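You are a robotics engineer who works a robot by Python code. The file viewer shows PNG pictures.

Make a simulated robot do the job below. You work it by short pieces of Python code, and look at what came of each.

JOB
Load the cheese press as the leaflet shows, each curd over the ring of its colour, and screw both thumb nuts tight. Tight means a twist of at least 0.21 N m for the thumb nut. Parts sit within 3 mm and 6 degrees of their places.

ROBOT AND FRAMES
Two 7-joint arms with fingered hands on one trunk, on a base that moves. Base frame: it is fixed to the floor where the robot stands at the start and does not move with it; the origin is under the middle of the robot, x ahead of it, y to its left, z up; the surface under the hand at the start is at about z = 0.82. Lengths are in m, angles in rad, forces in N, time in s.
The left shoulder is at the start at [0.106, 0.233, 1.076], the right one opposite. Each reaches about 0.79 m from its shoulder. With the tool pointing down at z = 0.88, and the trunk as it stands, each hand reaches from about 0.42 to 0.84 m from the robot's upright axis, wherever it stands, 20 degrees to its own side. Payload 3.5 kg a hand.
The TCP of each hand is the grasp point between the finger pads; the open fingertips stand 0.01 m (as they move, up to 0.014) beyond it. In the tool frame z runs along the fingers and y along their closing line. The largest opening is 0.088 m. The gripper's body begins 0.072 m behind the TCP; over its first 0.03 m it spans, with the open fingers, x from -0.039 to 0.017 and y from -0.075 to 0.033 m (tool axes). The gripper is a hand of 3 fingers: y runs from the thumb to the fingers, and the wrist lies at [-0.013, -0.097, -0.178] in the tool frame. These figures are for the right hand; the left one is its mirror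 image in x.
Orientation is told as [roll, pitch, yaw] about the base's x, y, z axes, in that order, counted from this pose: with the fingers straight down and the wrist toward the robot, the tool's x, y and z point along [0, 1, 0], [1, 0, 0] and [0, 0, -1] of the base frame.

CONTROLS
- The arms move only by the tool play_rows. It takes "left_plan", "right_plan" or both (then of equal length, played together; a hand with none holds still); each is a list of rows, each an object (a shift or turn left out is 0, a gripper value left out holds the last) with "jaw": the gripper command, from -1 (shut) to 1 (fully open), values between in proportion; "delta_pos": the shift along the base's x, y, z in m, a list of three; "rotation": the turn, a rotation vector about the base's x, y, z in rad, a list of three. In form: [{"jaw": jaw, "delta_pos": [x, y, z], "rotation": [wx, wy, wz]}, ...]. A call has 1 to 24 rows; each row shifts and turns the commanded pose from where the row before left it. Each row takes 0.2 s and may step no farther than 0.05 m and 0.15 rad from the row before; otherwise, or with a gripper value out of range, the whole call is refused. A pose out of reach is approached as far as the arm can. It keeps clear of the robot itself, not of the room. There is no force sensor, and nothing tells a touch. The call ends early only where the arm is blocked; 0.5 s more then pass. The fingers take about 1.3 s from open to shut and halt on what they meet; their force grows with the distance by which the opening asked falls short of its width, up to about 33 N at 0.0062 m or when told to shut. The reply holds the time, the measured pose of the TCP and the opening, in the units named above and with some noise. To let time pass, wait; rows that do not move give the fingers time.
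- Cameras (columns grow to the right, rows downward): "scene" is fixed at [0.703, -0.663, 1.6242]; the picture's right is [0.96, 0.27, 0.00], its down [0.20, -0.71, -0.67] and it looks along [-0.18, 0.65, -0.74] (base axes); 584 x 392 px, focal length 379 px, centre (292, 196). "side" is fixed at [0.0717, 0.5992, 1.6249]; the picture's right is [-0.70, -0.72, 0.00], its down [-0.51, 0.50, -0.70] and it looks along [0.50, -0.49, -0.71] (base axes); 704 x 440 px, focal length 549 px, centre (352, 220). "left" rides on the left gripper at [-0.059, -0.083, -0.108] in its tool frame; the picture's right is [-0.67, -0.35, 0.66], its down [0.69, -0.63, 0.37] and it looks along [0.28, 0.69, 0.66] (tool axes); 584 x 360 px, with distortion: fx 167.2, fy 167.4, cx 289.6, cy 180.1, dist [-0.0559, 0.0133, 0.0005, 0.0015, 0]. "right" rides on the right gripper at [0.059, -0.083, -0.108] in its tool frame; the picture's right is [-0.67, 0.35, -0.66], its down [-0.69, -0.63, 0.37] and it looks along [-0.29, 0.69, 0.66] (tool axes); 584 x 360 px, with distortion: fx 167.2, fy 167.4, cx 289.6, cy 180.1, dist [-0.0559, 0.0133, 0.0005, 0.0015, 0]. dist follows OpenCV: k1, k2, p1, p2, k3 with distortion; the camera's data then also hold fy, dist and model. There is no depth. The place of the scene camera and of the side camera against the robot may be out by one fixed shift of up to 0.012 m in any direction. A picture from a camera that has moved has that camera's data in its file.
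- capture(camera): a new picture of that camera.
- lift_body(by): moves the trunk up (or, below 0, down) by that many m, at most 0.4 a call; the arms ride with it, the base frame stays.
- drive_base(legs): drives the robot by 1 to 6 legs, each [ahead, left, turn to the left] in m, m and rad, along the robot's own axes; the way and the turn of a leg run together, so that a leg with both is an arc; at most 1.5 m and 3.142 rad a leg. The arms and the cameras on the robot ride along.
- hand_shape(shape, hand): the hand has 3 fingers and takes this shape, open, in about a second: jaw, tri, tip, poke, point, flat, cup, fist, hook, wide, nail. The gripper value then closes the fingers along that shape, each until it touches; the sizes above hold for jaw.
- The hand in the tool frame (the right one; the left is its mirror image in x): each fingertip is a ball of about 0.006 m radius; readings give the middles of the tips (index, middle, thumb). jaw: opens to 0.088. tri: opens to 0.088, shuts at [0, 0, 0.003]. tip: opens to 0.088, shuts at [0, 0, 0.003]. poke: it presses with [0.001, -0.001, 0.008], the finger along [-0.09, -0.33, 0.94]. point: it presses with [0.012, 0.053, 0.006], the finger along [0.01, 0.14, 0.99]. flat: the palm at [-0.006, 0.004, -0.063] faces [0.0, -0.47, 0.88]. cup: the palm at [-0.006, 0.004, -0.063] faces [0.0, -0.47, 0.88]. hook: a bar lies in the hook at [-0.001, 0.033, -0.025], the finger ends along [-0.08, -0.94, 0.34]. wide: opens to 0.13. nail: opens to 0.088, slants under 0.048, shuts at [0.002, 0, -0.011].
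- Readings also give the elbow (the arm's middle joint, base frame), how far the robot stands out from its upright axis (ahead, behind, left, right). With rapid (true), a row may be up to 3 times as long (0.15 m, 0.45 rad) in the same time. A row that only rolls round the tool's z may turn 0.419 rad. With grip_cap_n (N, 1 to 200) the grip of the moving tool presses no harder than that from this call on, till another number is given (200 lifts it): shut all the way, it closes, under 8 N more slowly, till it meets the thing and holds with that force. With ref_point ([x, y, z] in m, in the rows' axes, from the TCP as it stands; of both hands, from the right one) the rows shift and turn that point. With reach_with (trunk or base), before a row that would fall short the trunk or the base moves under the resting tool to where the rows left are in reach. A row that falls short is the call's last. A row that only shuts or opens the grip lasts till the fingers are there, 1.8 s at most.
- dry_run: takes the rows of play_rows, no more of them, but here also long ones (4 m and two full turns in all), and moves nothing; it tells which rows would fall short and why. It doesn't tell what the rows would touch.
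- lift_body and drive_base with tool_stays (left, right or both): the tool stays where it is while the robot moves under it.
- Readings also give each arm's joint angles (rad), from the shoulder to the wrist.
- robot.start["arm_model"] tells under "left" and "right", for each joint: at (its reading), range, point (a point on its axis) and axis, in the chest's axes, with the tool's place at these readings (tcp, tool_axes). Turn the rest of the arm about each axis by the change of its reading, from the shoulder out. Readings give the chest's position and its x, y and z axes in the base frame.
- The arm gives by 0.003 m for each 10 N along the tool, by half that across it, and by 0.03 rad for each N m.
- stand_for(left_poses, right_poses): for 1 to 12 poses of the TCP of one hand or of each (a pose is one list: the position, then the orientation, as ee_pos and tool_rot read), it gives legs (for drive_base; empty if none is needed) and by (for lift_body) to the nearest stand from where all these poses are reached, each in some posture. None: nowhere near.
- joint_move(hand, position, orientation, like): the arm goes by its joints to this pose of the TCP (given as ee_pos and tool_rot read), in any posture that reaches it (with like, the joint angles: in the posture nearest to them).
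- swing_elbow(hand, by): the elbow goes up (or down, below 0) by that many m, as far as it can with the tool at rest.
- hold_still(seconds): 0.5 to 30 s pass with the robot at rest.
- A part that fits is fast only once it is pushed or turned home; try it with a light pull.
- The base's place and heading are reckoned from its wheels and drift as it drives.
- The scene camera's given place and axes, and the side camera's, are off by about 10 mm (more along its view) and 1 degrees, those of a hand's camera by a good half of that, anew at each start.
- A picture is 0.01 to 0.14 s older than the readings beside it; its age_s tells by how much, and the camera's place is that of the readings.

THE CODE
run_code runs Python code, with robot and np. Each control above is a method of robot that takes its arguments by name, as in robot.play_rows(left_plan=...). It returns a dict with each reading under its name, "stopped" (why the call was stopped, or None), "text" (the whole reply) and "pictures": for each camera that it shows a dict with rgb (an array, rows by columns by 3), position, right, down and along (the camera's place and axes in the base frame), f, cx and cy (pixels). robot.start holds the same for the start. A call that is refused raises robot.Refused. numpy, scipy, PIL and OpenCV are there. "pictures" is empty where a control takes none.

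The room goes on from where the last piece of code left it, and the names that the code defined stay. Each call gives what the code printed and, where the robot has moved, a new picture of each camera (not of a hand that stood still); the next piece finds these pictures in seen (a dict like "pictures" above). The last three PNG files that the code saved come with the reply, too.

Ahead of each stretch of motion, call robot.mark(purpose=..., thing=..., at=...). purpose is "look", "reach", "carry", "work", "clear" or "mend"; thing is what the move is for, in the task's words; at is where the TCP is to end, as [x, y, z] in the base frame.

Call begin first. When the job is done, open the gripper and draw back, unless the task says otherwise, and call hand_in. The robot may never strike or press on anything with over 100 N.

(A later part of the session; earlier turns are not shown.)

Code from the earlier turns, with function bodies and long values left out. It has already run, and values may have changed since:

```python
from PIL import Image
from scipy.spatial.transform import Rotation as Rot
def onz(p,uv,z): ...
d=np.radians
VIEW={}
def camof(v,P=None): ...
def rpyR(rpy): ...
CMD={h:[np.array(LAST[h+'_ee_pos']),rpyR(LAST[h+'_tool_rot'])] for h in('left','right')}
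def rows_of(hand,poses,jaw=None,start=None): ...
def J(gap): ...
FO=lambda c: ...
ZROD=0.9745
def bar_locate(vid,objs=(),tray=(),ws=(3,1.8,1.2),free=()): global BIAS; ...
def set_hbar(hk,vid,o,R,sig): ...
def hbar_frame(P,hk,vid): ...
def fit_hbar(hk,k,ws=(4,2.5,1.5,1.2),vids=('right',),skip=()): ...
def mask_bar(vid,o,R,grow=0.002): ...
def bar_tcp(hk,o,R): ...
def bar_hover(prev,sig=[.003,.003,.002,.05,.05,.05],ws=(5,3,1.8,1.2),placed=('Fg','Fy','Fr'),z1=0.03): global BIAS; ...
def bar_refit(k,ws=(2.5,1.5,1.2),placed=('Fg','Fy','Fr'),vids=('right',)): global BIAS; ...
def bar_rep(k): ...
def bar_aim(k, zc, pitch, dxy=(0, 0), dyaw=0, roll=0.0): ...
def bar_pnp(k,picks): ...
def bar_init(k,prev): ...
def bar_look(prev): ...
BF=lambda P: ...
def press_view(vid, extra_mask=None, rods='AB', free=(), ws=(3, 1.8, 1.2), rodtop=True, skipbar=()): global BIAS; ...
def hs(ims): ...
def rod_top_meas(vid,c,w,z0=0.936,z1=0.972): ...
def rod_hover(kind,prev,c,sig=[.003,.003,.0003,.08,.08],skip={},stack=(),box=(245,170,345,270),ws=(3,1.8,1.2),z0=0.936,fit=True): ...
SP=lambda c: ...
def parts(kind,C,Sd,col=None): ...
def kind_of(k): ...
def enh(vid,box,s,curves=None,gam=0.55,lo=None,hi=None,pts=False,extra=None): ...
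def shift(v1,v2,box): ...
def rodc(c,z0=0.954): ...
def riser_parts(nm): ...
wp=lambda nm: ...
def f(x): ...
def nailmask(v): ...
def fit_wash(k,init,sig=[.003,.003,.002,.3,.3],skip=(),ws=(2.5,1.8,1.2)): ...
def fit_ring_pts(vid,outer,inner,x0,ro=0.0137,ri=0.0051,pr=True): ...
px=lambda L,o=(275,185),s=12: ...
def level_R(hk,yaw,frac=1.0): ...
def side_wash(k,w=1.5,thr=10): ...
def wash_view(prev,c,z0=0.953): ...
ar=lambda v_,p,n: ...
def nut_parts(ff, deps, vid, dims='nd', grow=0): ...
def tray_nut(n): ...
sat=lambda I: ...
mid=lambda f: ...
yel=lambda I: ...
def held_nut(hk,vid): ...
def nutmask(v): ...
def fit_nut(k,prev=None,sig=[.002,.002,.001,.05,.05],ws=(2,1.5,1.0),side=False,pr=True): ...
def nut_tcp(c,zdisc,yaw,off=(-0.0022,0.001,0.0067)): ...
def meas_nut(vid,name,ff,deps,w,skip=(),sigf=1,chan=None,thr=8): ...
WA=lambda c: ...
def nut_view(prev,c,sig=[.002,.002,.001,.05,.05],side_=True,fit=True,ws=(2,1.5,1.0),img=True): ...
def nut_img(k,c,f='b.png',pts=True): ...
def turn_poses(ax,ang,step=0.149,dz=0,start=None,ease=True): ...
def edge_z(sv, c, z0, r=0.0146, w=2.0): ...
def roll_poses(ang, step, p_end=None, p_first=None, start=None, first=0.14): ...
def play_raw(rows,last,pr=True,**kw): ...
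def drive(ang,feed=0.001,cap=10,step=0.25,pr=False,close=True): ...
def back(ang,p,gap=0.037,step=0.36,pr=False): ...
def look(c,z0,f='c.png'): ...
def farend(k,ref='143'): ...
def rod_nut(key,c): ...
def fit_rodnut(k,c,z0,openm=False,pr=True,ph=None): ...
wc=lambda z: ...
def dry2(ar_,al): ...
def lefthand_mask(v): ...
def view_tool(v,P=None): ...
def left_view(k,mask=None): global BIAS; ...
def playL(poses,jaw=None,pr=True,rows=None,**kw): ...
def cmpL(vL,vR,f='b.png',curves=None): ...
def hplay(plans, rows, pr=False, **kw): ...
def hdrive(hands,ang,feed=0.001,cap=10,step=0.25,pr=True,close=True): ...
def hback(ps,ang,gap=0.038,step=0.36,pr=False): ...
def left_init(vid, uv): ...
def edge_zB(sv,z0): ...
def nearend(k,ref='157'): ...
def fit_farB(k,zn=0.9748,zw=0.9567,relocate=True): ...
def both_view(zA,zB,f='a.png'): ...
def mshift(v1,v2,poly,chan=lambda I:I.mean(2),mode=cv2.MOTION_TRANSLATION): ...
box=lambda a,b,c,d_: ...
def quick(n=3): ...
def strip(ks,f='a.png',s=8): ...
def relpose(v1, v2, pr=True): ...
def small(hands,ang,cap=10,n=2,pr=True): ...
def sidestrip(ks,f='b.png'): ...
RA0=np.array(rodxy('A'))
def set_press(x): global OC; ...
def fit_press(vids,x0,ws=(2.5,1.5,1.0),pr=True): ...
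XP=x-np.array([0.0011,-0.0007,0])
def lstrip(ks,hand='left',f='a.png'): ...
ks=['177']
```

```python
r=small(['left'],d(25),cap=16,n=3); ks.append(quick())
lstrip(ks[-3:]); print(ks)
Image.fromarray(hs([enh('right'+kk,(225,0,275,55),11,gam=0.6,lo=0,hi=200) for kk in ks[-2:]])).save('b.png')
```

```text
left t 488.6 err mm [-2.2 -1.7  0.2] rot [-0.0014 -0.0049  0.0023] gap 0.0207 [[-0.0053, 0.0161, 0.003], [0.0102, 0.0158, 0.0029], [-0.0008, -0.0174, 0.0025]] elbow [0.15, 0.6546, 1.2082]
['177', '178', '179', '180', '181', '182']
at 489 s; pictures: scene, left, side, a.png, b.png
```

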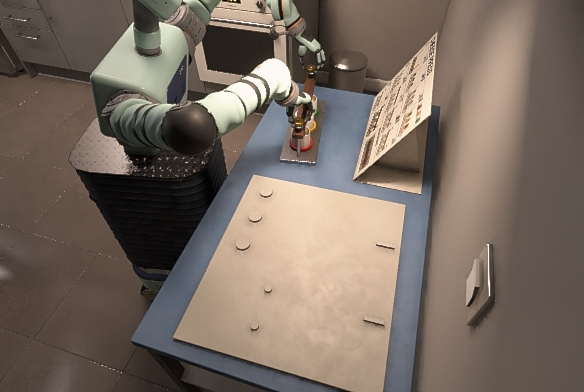

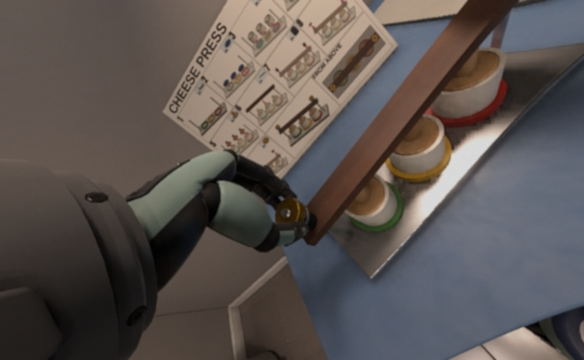

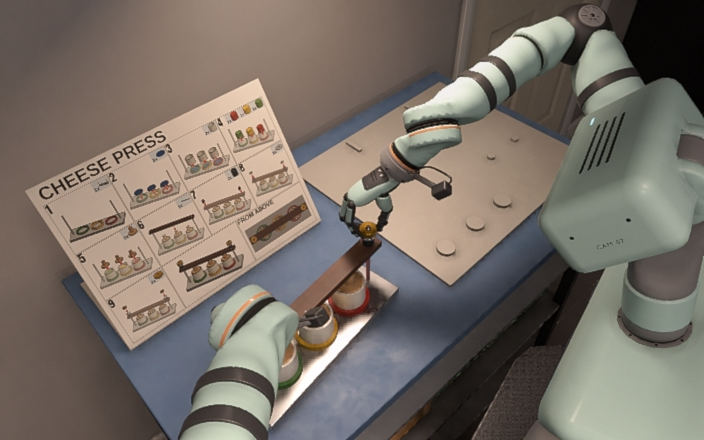

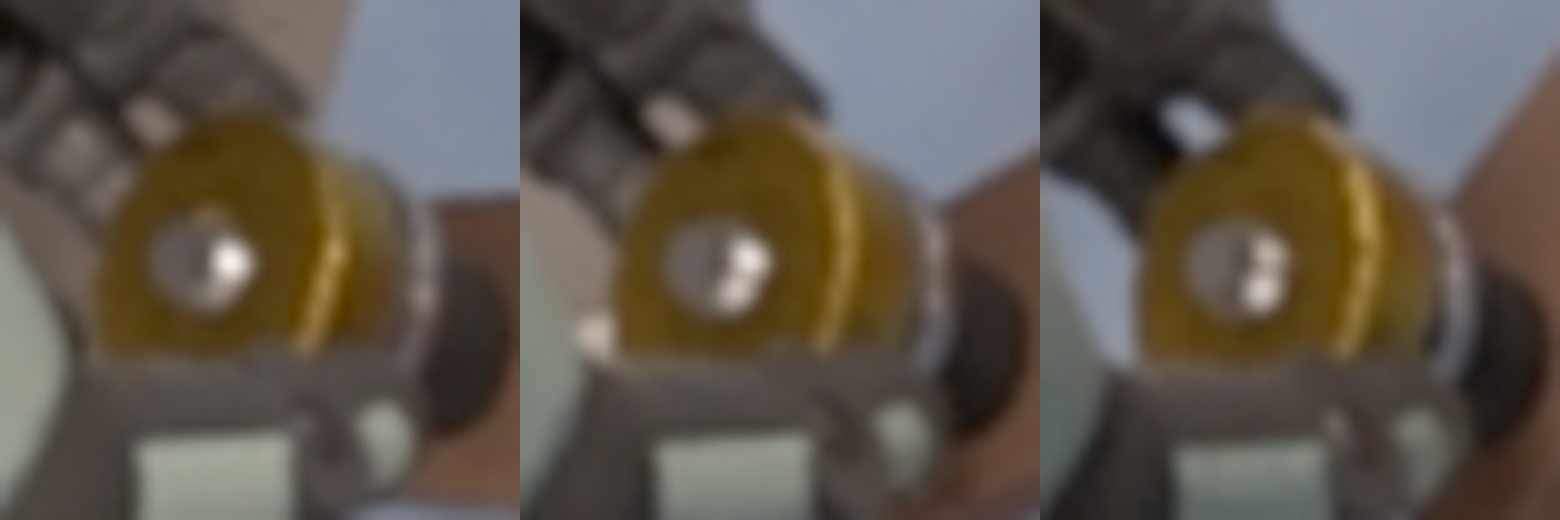

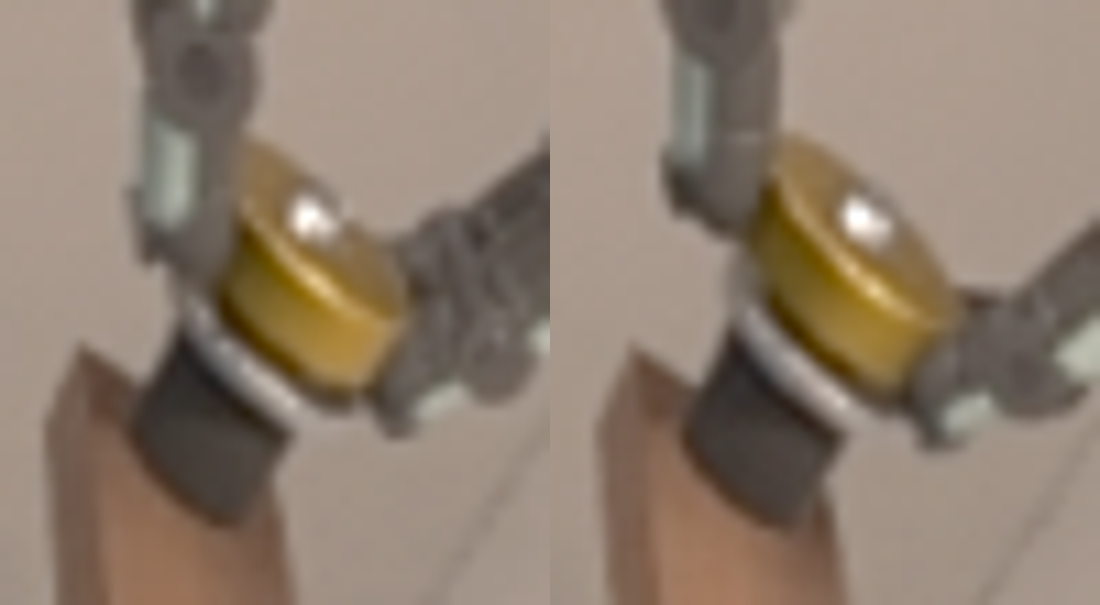

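```python
r=small(['left'],d(25),cap=16,n=3); ks.append(quick())
lstrip(ks[-3:]); print(ks)
k=ks[-1]
x=fit_press(['side'+k],XP+[0.0011,-0.0007,0]); XP=x-np.array([0.0011,-0.0007,0]); set_press(XP)
ims=[fit_farB(kk,0.9702,0.957) for kk in('182',k)]
Image.fromarray(hs(ims)).save('b.png')
```

```text
left t 489.6 err mm [-2.1 -1.7  0.2] rot [ 0.003  -0.0029  0.0066] gap 0.0207 [[-0.0053, 0.0161, 0.003], [0.01, 0.015, 0.0033], [-0.0042, -0.017, 0.0018]] elbow [0.1384, 0.6628, 1.1927]
['177', '178', '179', '180', '181', '182', '183']
['side183'] x [-1.87 -0.53 -1.07] A moved [-4.5 -0.9] B moved [ 0.7 -0.2] 0.09
right182 0.22 tcp [0.4928 0.172  0.968 ] [0.0003 0.0002 0.0003] bias [-0.0026  0.0026  0.0006  0.0062  0.0007 -0.0105]
182 [ 0.9699  0.9582  0.0001  0.0005 -0.0002  0.0002] [0.0003 0.0004 0.0002 0.0009 0.0004 0.001 ] gap -0.002350189713898441
right183 0.216 tcp [0.4927 0.1719 0.9679] [0.0003 0.0002 0.0003] bias [-0.0026  0.0025  0.0005  0.0059  0.0006 -0.0107]
183 [ 0.9699  0.9581 -0.      0.0005 -0.      0.0002] [0.0003 0.0004 0.0002 0.0008 0.0004 0.001 ] gap -0.0022774735297027542
at 490 s; pictures: scene, left, side, a.png, b.png
```

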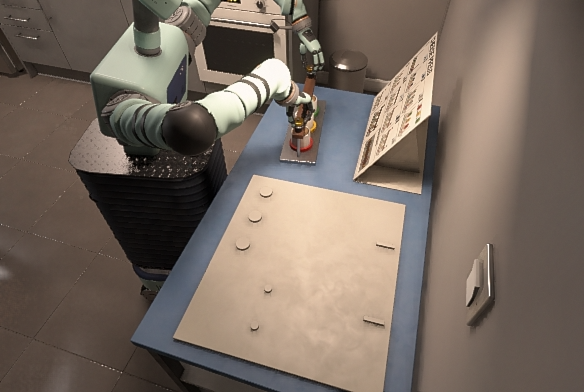

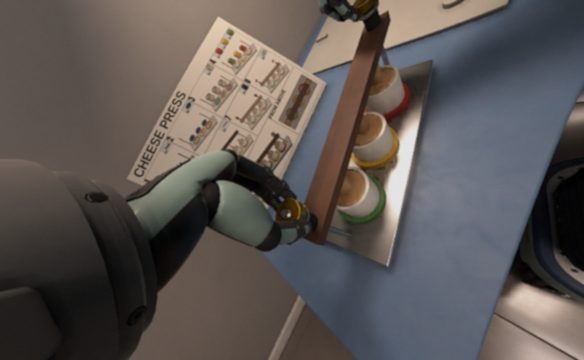

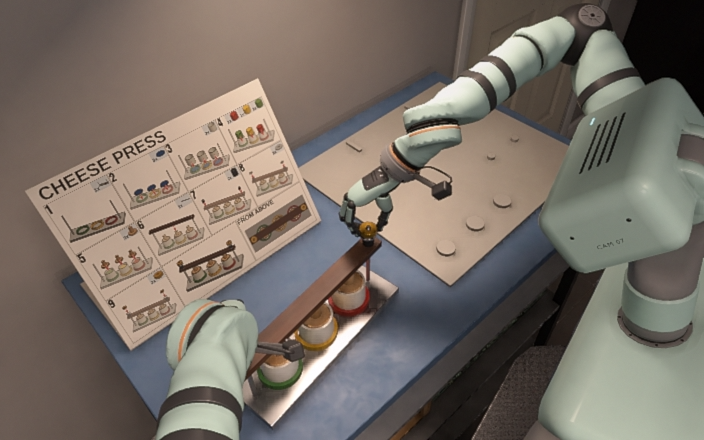

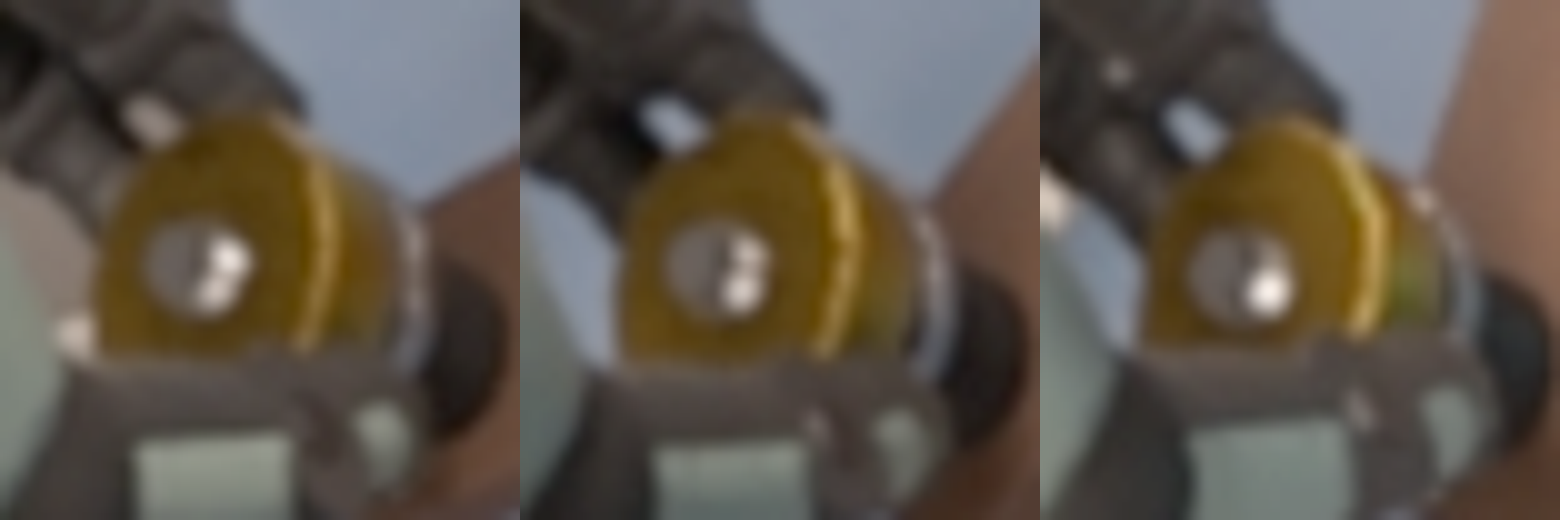

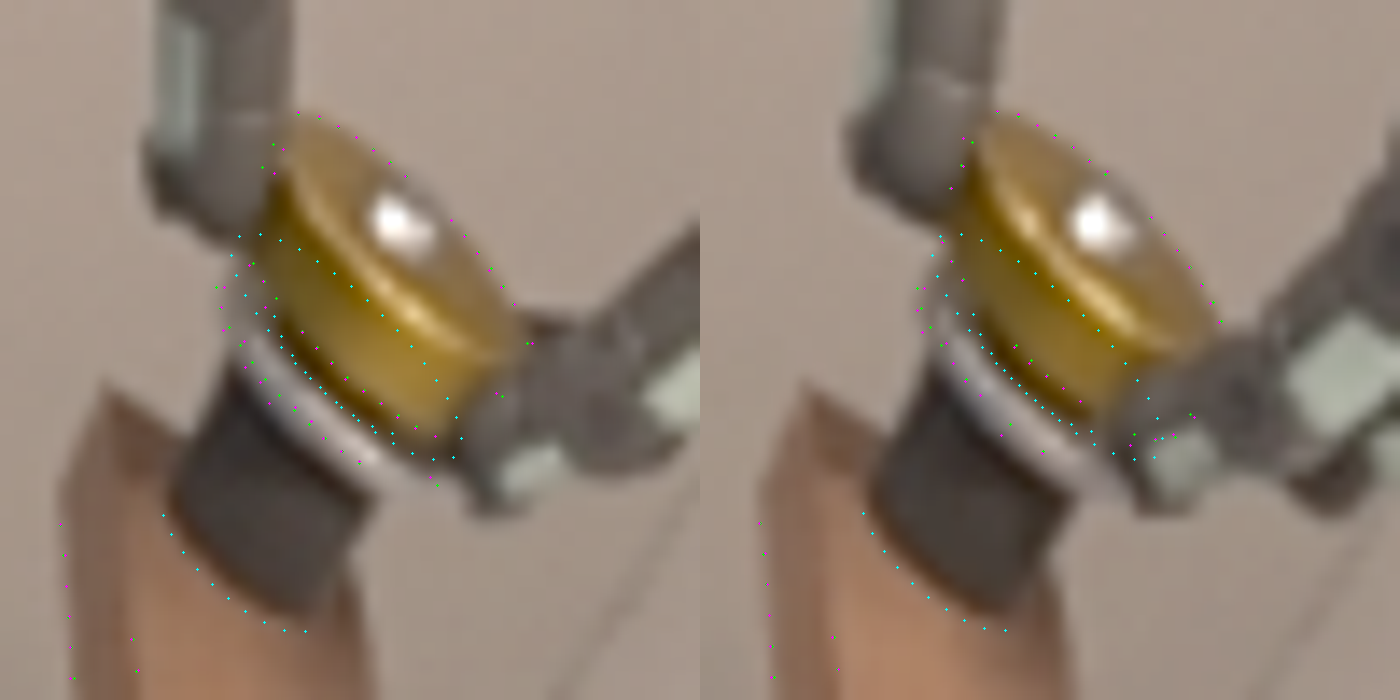

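```python
r=small(['left'],d(8),cap=16,n=3); ks.append(quick())
lstrip(ks[-3:]); print(ks)
k=ks[-1]
x=fit_press(['side'+k],XP+[0.0011,-0.0007,0]); XP=x-np.array([0.0011,-0.0007,0]); set_press(XP)
Image.fromarray(hs([enh('right'+kk,(225,0,275,55),11,gam=0.6,lo=0,hi=200) for kk in ks[-3:]])).save('b.png')
print(shift('right183','right'+k,(232,30,252,50)))
```

```text
left t 490.7 err mm [-2.3  2.1  1.4] rot [-0.002  -0.001   0.0062] gap 0.0202 [[-0.0056, 0.0168, 0.0038], [0.0086, 0.0146, 0.0034], [0.0042, -0.0168, 0.0019]] elbow [0.1408, 0.6665, 1.1906]
['177', '178', '179', '180', '181', '182', '183', '184']
['side184'] x [-1.8  -0.81 -1.13] A moved [-4.5 -1.1] B moved [ 0.9 -0.5] 0.09
[ 0.0814 -0.0525]
at 491 s; pictures: scene, left, side, a.png, b.png
```

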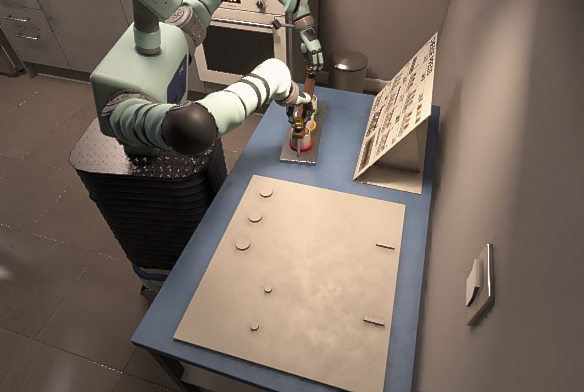

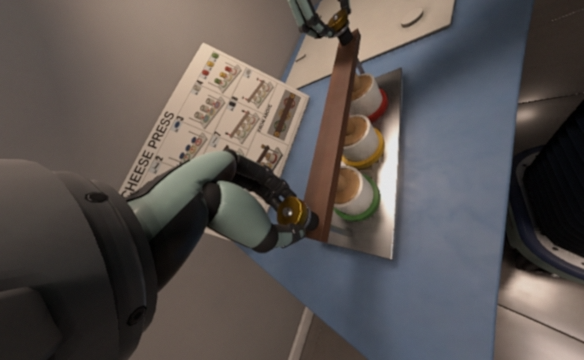

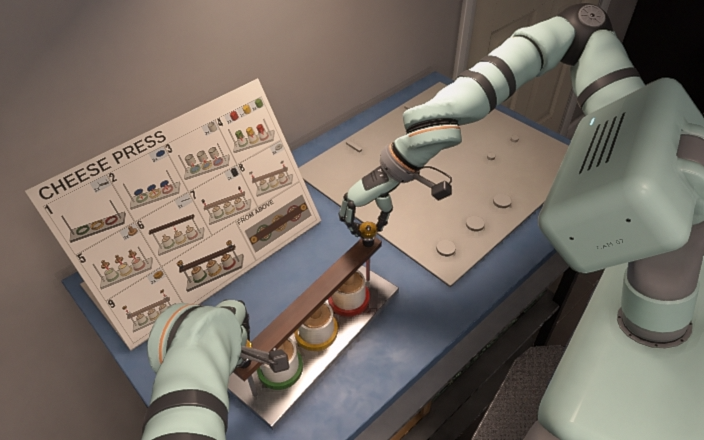

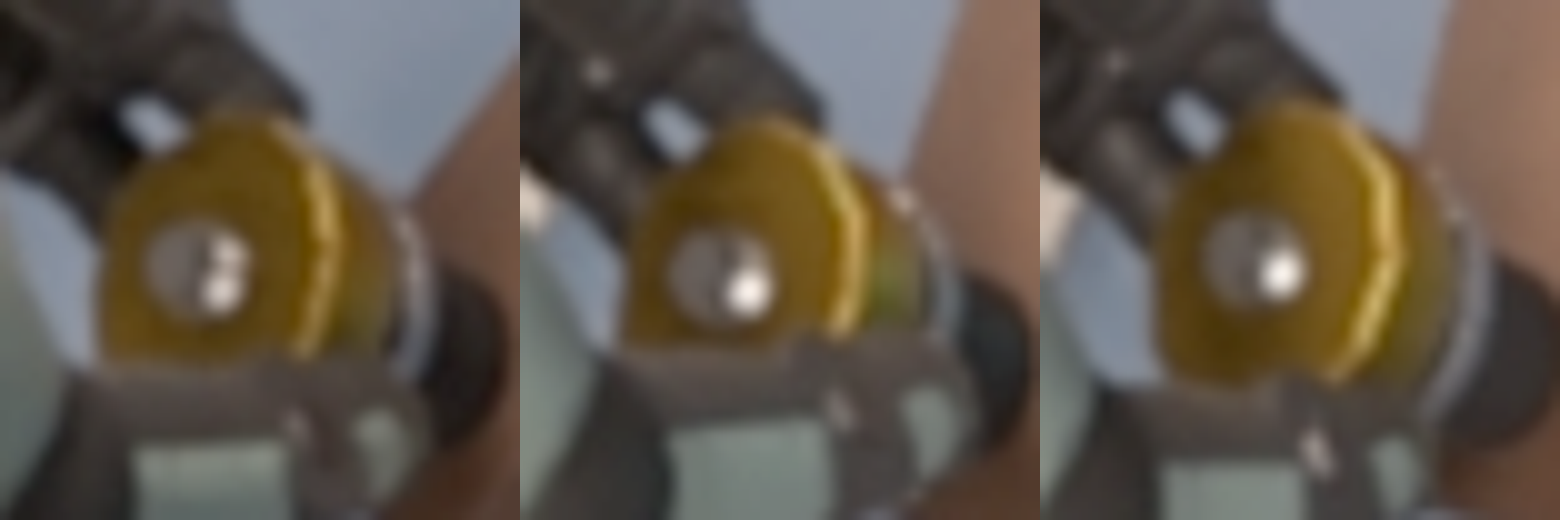

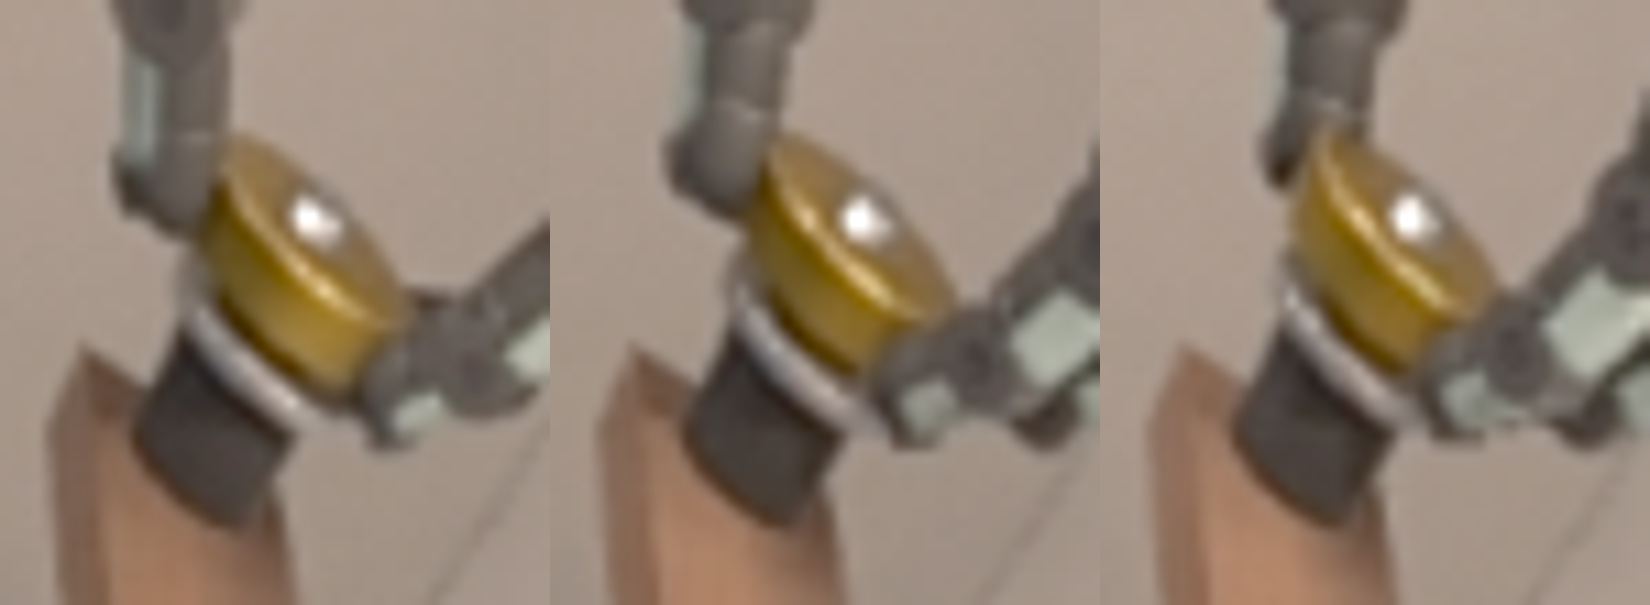

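```python
robot.mark(purpose='mend',thing='cheese press',at=[float(RA0[0]),float(RA0[1]),0.968])
cR,RR=CMD['right']
P={'right':[(cR+np.array([0.0052,0.0003,0.0004])*f,RR) for f in(0.3,0.7,1.0)]}
r=hplay(P,{h:rows_of(h,P[h]) for h in P},True)
k1=quick(4)
x=fit_press(['side'+k1],XP+[0.0011+0.002,-0.0007,0.014]); XP=x-np.array([0.0011,-0.0007,0]); set_press(XP)
strip(['184',k1]); print(k1)
```

```text
right t 491.8 err mm [-2.7  3.9  0.1] rot [ 0.0077  0.0056 -0.0119] gap 0.0175 [[0.0057, 0.0134, 0.0036], [-0.0078, 0.0119, 0.0028], [0.0006, -0.0205, 0.0026]] elbow [0.3911, -0.19, 1.2082]
['side185'] x [-0.12 -0.97 -0.15] A moved [-0.5 -1. ] B moved [ 0.3 -0.9] 0.09
185
at 492 s; pictures: scene, right, side, a.png
```

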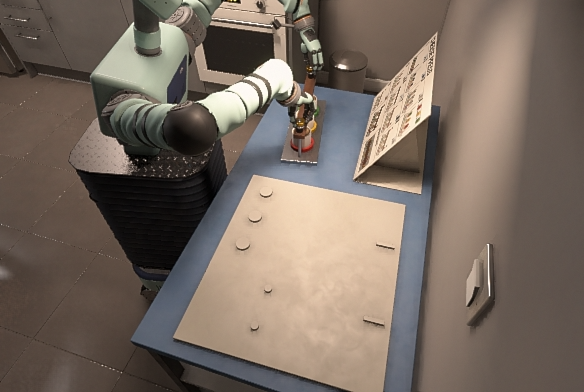

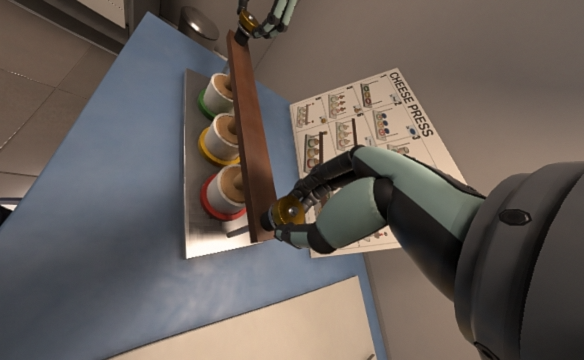

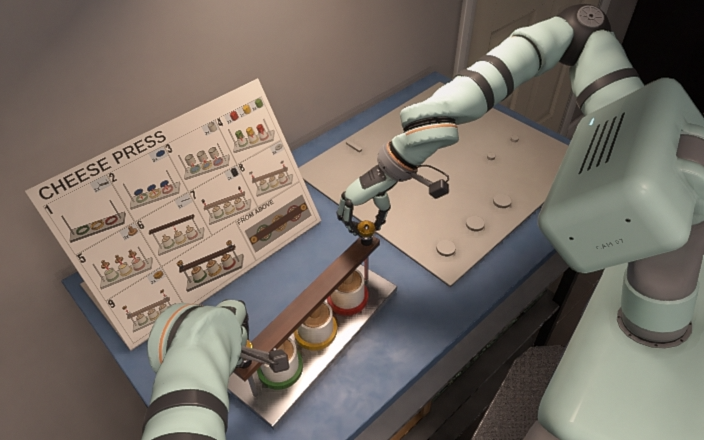

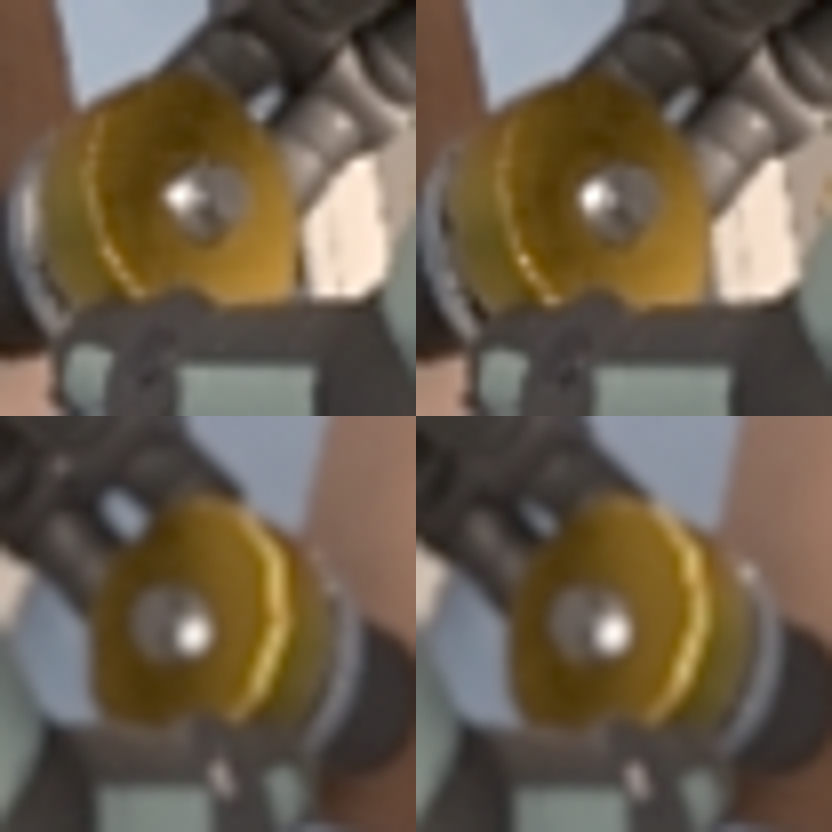

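```python
cA=np.array([0.4953-0.0016,0.1694-0.0003,0.9676])
robot.mark(purpose='mend',thing='thumb nuts',at=[float(x) for x in cA])
P={'right':[(CMD['right'][0].copy(),CMD['right'][1].copy()),(cA,CMD['right'][1].copy())],
   'left':[(CMD['left'][0].copy(),CMD['left'][1].copy())]*2}
Rw={h:rows_of(h,P[h]) for h in P}
for h in P: Rw[h][0]={'jaw':J(0.040)}
r=hplay(P,Rw,True)
k=quick(4); print(k)
x=relpose('left185','left'+k)
x=fit_press(['side'+k],XP+[0.0011,-0.0007,0]); set_press(XP)
strip(['185',k]); sidestrip(['185',k])
```

```text
right t 493.7 err mm [-0.7  2.6 -0.6] rot [ 0.0098  0.0017 -0.0089] gap 0.0409 [[0.0056, 0.0255, 0.003], [-0.0085, 0.0266, 0.0029], [-0.0001, -0.0263, 0.0015]] elbow [0.3904, -0.1943, 1.2047]
left t 493.7 err mm [-2.1  1.7  0.9] rot [-0.0017  0.0026 -0.0038] gap 0.0397 [[-0.0039, 0.0266, 0.0036], [0.0088, 0.0258, 0.0031], [0.0011, -0.0266, 0.0026]] elbow [0.1408, 0.6665, 1.1906]
186
left185 left186 115 shift mm [ 0.   -0.33 -0.58] turn mrad [-0.54  0.58 -4.82] res 0.095
['side186'] x [ 0.02 -0.98 -0.06] A moved [-0.1 -1. ] B moved [ 0.2 -1. ] 0.09
at 494 s; pictures: scene, right, left, side, a.png, b.png
```

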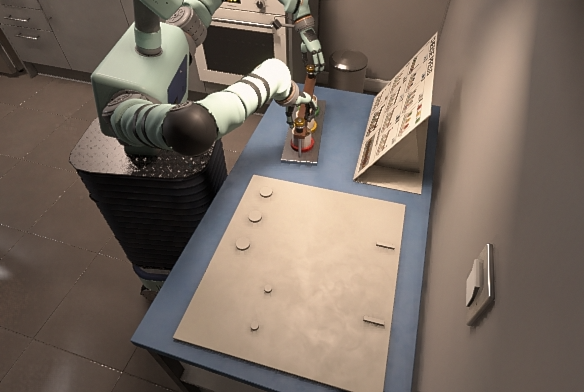

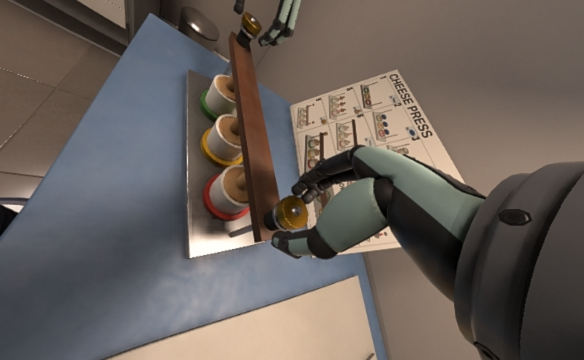

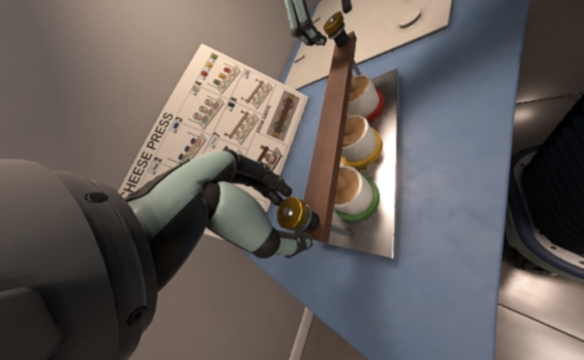

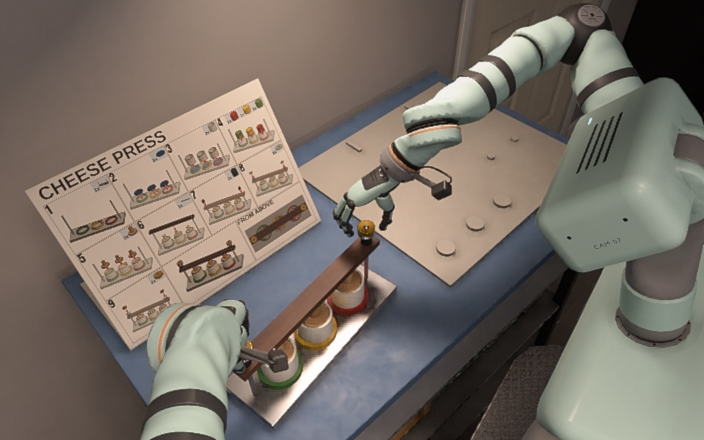

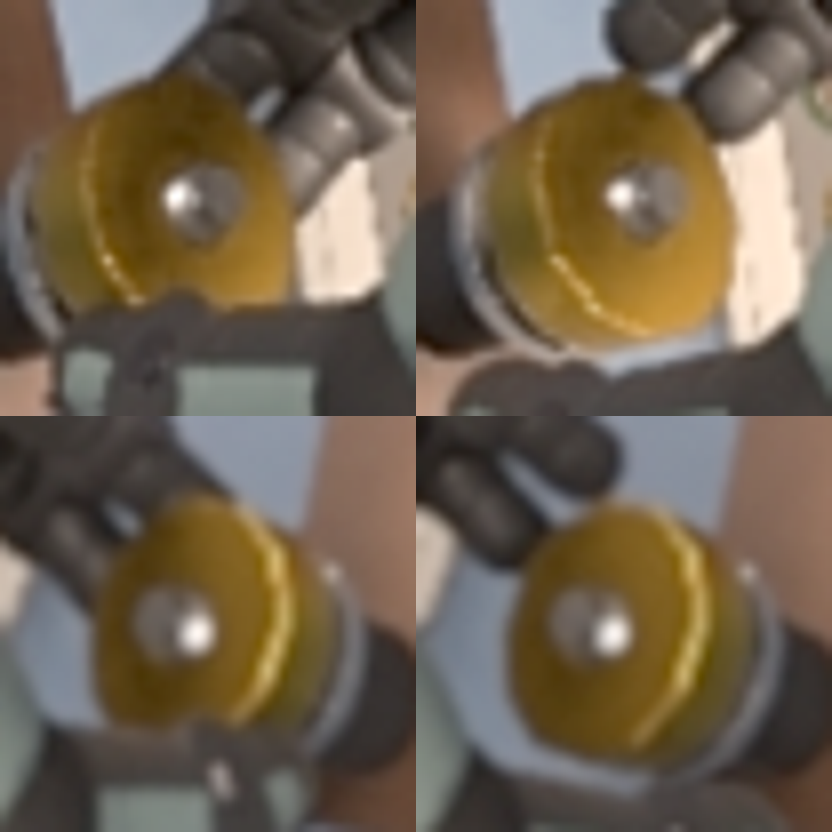

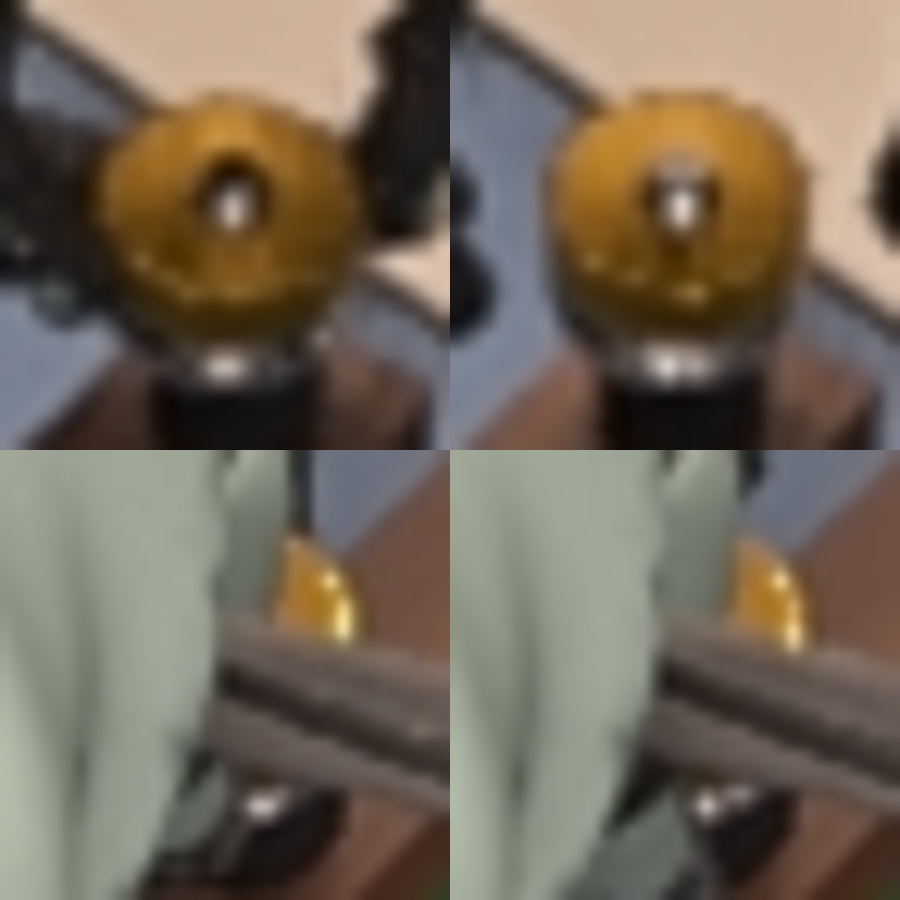

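```python
def tip_in_tool(vid,guess,ztool=None):
    v=VIEW[vid]; I=v['img'].astype(float)
    q=camof(v); T,R=view_tool(vid)
    # centroid of the grey (not yellow) patch near guess
    x0,y0=guess; xs=np.arange(int(x0)-8,int(x0)+9); ys=np.arange(int(y0)-8,int(y0)+9)
    P_=I[np.ix_(ys,xs)]; g=(P_[...,2]/np.maximum(P_[...,0],1))
    X,Y=np.meshgrid(xs+0.5,ys+0.5); m=(g>0.55)&((X-x0)**2+(Y-y0)**2<49)
    u=np.array([X[m].mean(),Y[m].mean()])
    zt=ZROD-0.001
    Xw=onz(q,u,zt)[0]
    return u.round(1),((R.T@(Xw-T))*1000).round(2),m.sum(),T.round(4)
for vid,g in (('right185',(293,211)),('right186',(297,211)),('left185',(288,212)),('left186',(287,212))):
    try: print(vid,tip_in_tool(vid,g))
    except Exception as e: print(vid,'err',repr(e))
for kk in range(170,186):
    for h in ('right','left'):
        if h+str(kk) in VIEW:
            try: print(h,kk,tip_in_tool(h+str(kk),(296,211) if h=='right' else (288,212))[:3])
            except Exception as e: print(h,kk,'err',repr(e))
```

```text
right185 (array([293.1, 211. ]), array([ 4.92, -4.34, -6.67]), np.int64(66), array([0.4981, 0.1737, 0.9668]))
right186 (array([296.8, 210.8]), array([ 1.15, -0.65, -5.68]), np.int64(57), array([0.4928, 0.1715, 0.9678]))
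left185 (array([287.9, 212. ]), array([-1.25,  1.15, -5.65]), np.int64(71), array([0.4569, 0.4499, 0.9679]))
left186 (array([288. , 212.1]), array([-1.16,  1.17, -5.51]), np.int64(69), array([0.4581, 0.4499, 0.968 ]))
right 170 (array([295.7, 209.7]), array([ 2.83, -1.03, -6.12]), np.int64(59))
left 170 (array([286.9, 210.7]), array([-0.73,  3.24, -5.4 ]), np.int64(51))
right 171 (array([296.4, 210.6]), array([ 1.82, -1.15, -6.16]), np.int64(59))
left 171 (array([286.4, 211.2]), array([ 0.02,  3.32, -5.25]), np.int64(46))
right 172 (array([297.2, 211.2]), array([ 1.31, -1.62, -6.79]), np.int64(60))
left 172 (array([287.8, 212. ]), array([-0.9 ,  1.64, -5.2 ]), np.int64(71))
right 173 (array([294.6, 215.6]), array([ 2.13, -7.08, -7.04]), np.int64(24))
left 173 (array([287.6, 213.2]), array([-0.49,  0.46, -5.71]), np.int64(61))
right 174 (array([294.1, 212. ]), array([ 4.53, -5.58, -8.12]), np.int64(93))
left 174 (array([287.5, 213.8]), array([-0.21, -0.05, -5.8 ]), np.int64(60))
right 175 (array([297.9, 209.6]), array([ 1.38,  0.02, -6.9 ]), np.int64(57))
left 175 (array([286. , 210.6]), array([-0.29,  3.44, -6.08]), np.int64(51))
right 176 (array([296.2, 210.8]), array([ 1.09, -0.39, -4.8 ]), np.int64(64))
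left 176 (array([285.8, 211.6]), array([-0.71,  1.49, -7.68]), np.int64(53))
right 177 (array([293.6, 210.8]), array([ 3.85, -2.91, -5.47]), np.int64(61))
left 177 (array([285.5, 211.3]), array([ 0.13,  2.87, -6.59]), np.int64(52))
right 178 (array([293.5, 211.3]), array([ 3.81, -3.39, -5.61]), np.int64(62))
left 178 (array([286.3, 211.4]), array([ 0.16,  3.09, -5.4 ]), np.int64(68))
right 179 (array([293.2, 210.4]), array([ 4.07, -2.47, -4.99]), np.int64(59))
left 179 (array([286.3, 212.2]), array([ 0.48,  2.44, -5.39]), np.int64(71))
right 180 (array([293.3, 210.7]), array([ 3.85, -2.58, -4.99]), np.int64(60))
left 180 (array([286.3, 212.4]), array([ 0.87,  2.72, -4.85]), np.int64(73))
right 181 (array([293.3, 210.7]), array([ 3.88, -2.64, -5.  ]), np.int64(60))
left 181 (array([285.9, 212.8]), array([ 0.49,  1.44, -6.38]), np.int64(77))
right 182 (array([293.6, 210.8]), array([ 3.9 , -2.92, -5.54]), np.int64(63))
left 182 (array([286. , 213.1]), array([ 0.6 ,  1.18, -6.32]), np.int64(74))
right 183 (array([293.6, 210.6]), array([ 4.02, -2.76, -5.59]), np.int64(57))
left 183 (array([286.3, 213.8]), array([-0.36, -0.82, -7.93]), np.int64(75))
right 184 (array([293.7, 210.8]), array([ 3.54, -2.51, -5.15]), np.int64(61))
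left 184 (array([287.7, 212.1]), array([-0.87,  1.48, -5.39]), np.int64(67))
right 185 (array([293.3, 211. ]), array([ 4.72, -4.21, -6.67]), np.int64(63))
left 185 (array([287.9, 212. ]), array([-1.25,  1.15, -5.65]), np.int64(71))
at 494 s; pictures: none, as the robot has not moved
```

```python
cB=CMD['left'][0]+np.array([-0.0010,-0.0022,0.0])
robot.mark(purpose='work',thing='thumb nuts',at=[float(x) for x in CMD['right'][0]])
P={'left':[(cB,CMD['left'][1].copy())]*2,'right':[(CMD['right'][0].copy(),CMD['right'][1].copy())]*2}
Rw={h:rows_of(h,P[h]) for h in P}
for h in P: Rw[h][1]={'jaw':-1.0}
r=hplay(P,Rw,True,grip_cap_n=33)
k=quick(4); print(k); k0=k
for h in ('right','left'):
    print(h,tip_in_tool(h+k,(296,211) if h=='right' else (286,213))[:3]); relpose(h+'186',h+k)
strip(['186',k]); sidestrip(['186',k])
```

```text
left t 495.2 err mm [-3.   0.4  0.3] rot [-0.003   0.0011 -0.0058] gap 0.0211 [[-0.0036, 0.0148, 0.003], [0.0096, 0.016, 0.0031], [-0.0002, -0.018, 0.0023]] elbow [0.1406, 0.6609, 1.1938]
right t 495.2 err mm [-0.8  2.4 -0.6] rot [ 0.0084  0.0014 -0.0109] gap 0.023 [[0.0055, 0.0166, 0.0024], [-0.0088, 0.0151, 0.0033], [0.0004, -0.018, 0.0015]] elbow [0.3855, -0.1932, 1.2037]
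187
right (array([296.5, 210.9]), array([ 1.3 , -0.9 , -5.63]), np.int64(61))
right186 right187 93 shift mm [-0.04  0.06  0.16] turn mrad [-0.07  0.93 -0.54] res 0.016
left (array([285.8, 214.7]), array([ 1.35,  0.06, -6.36]), np.int64(72))
left186 left187 120 shift mm [-0.68 -2.17 -0.13] turn mrad [-0.37  1.93 -3.1 ] res 0.126
at 495 s; pictures: scene, right, left, side, a.png, b.png
```

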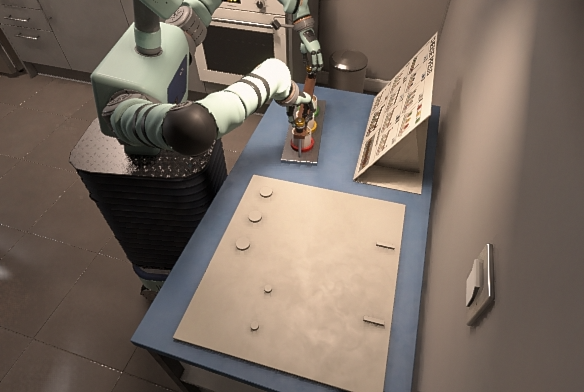

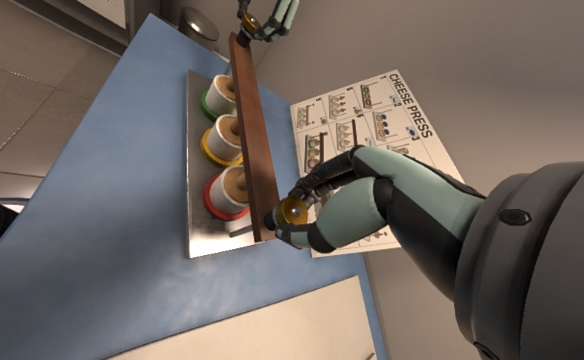

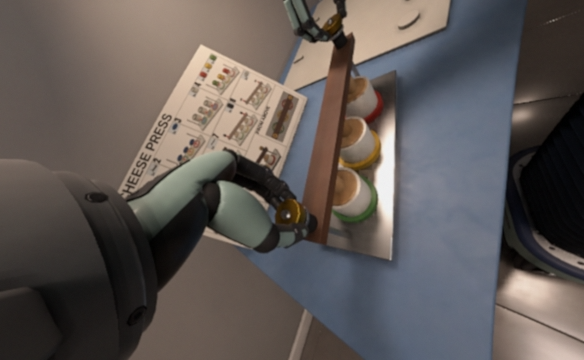

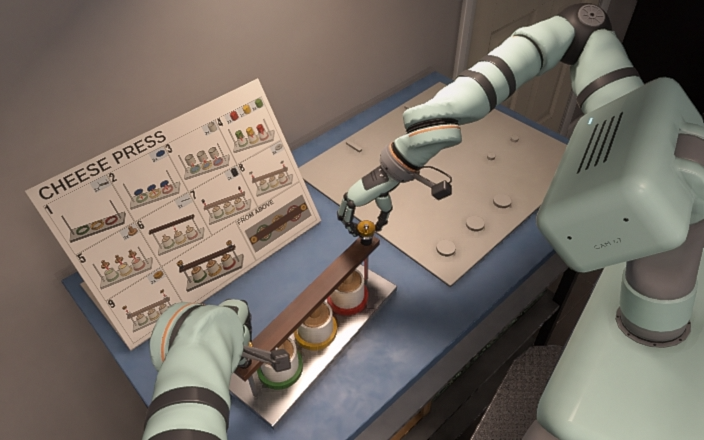

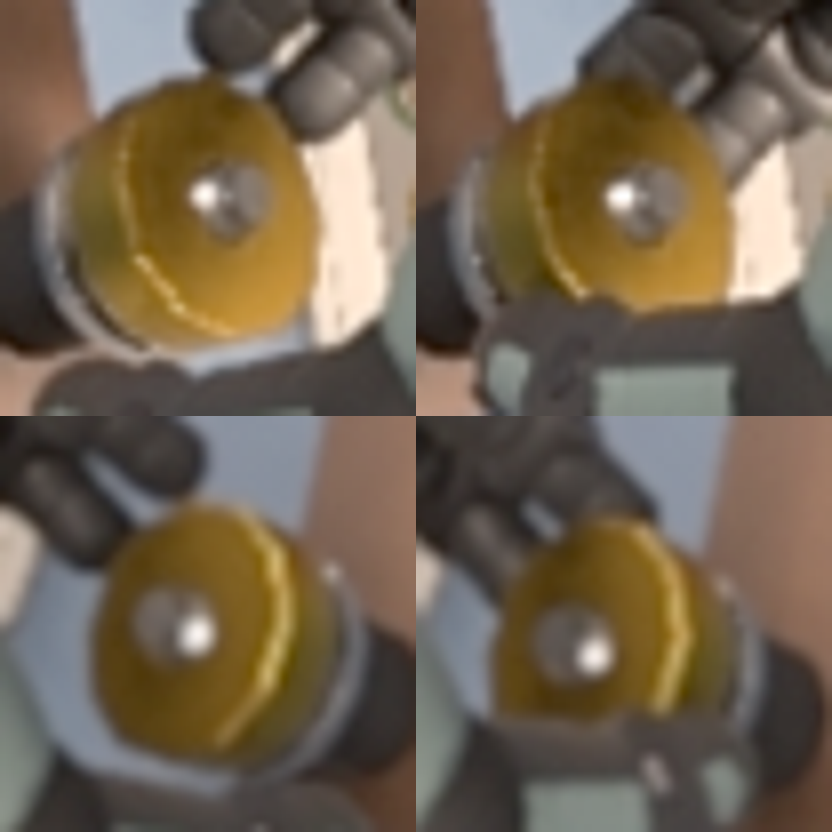

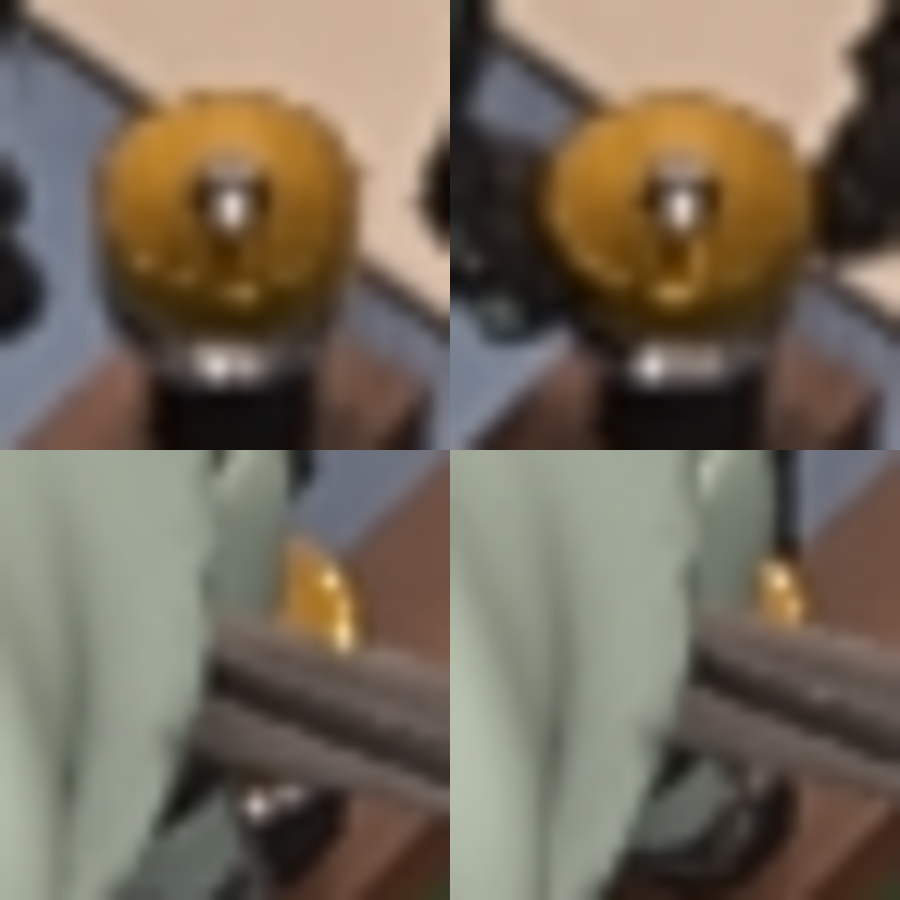

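```python
def yawerr(n=10):
    E={'right':[],'left':[]}; Tp={'right':[],'left':[]}; Ps={'right':[],'left':[]}
    for i in range(n):
        r=robot.capture(camera='side')
        for h in E:
            E[h].append(Rot.from_matrix(rpyR(r[h+'_tool_rot'])@CMD[h][1].T).as_rotvec()); Tp[h].append(r[h+'_fingertips']); Ps[h].append(np.array(r[h+'_ee_pos'])-CMD[h][0])
    for h in E:
        e=np.array(E[h])*1000; print(h,'rot mrad',e.mean(0).round(1),'+-',(e.std(0)/np.sqrt(n)).round(1),'pos mm',(np.mean(Ps[h],0)*1000).round(1),'tips mm',(np.mean(Tp[h],0)*1000).round(1).tolist())
    return E
_=yawerr(10)
r=small(['right','left'],np.radians(8),cap=33,n=2)
k=quick(4); print(k)
_=yawerr(10)
for h in ('right','left'):
    print(h,tip_in_tool(h+k,(296,211) if h=='right' else (286,214))[:3]); relpose(h+k0,h+k)
x=fit_press(['side'+k],XP+[0.0011,-0.0007,0]); set_press(XP)
strip([k0,k]); sidestrip([k0,k])
```

```text
Traceback (most recent call last):
  File "code262", line 10, in <module>
    _=yawerr(10)
  File "code262", line 6, in yawerr
    E[h].append(Rot.from_matrix(rpyR(r[h+'_tool_rot'])@CMD[h][1].T).as_rotvec()); Tp[h].append(r[h+'_fingertips']); Ps[h].append(np.array(r[h+'_ee_pos'])-CMD[h][0])
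                                     ~^^^^^^^^^^^^^^^
KeyError: 'right_tool_rot'
at 495 s; pictures: none, as the robot has not moved
```

```python
r=robot.capture(camera='right'); print(r.keys()); print(r['text'][:600]); print({a:b for a,b in r['pictures']['right'].items() if a!='rgb'})
for i in range(4):
    p=robot.capture(camera='right')['pictures']['right']; print(p['position'],p['right'],p['along'])
```

```text
dict_keys(['stopped', 'text', 'taken', 'pictures'])
taken
{'position': array([0.3971, 0.137 , 1.0762]), 'right': array([ 0.7488, -0.1111,  0.6534]), 'down': array([ 0.1903, -0.9083, -0.3725]), 'along': array([ 0.6349,  0.4032, -0.659 ]), 'f': 167.2, 'cx': 289.6, 'cy': 180.1, 'fy': 167.4, 'dist': array([-0.0559,  0.0133,  0.0005,  0.0015,  0.    ]), 'model': 'radial', 'age_s': 0.098}
[0.3971 0.137  1.0762] [ 0.7488 -0.1111  0.6534] [ 0.6349  0.4032 -0.659 ]
[0.3971 0.137  1.0762] [ 0.7488 -0.1111  0.6534] [ 0.6349  0.4032 -0.659 ]
[0.3971 0.137  1.0762] [ 0.7488 -0.1111  0.6534] [ 0.6349  0.4032 -0.659 ]
[0.3971 0.137  1.0762] [ 0.7488 -0.1111  0.6534] [ 0.6349  0.4032 -0.659 ]
at 495 s; pictures: none, as the robot has not moved
```

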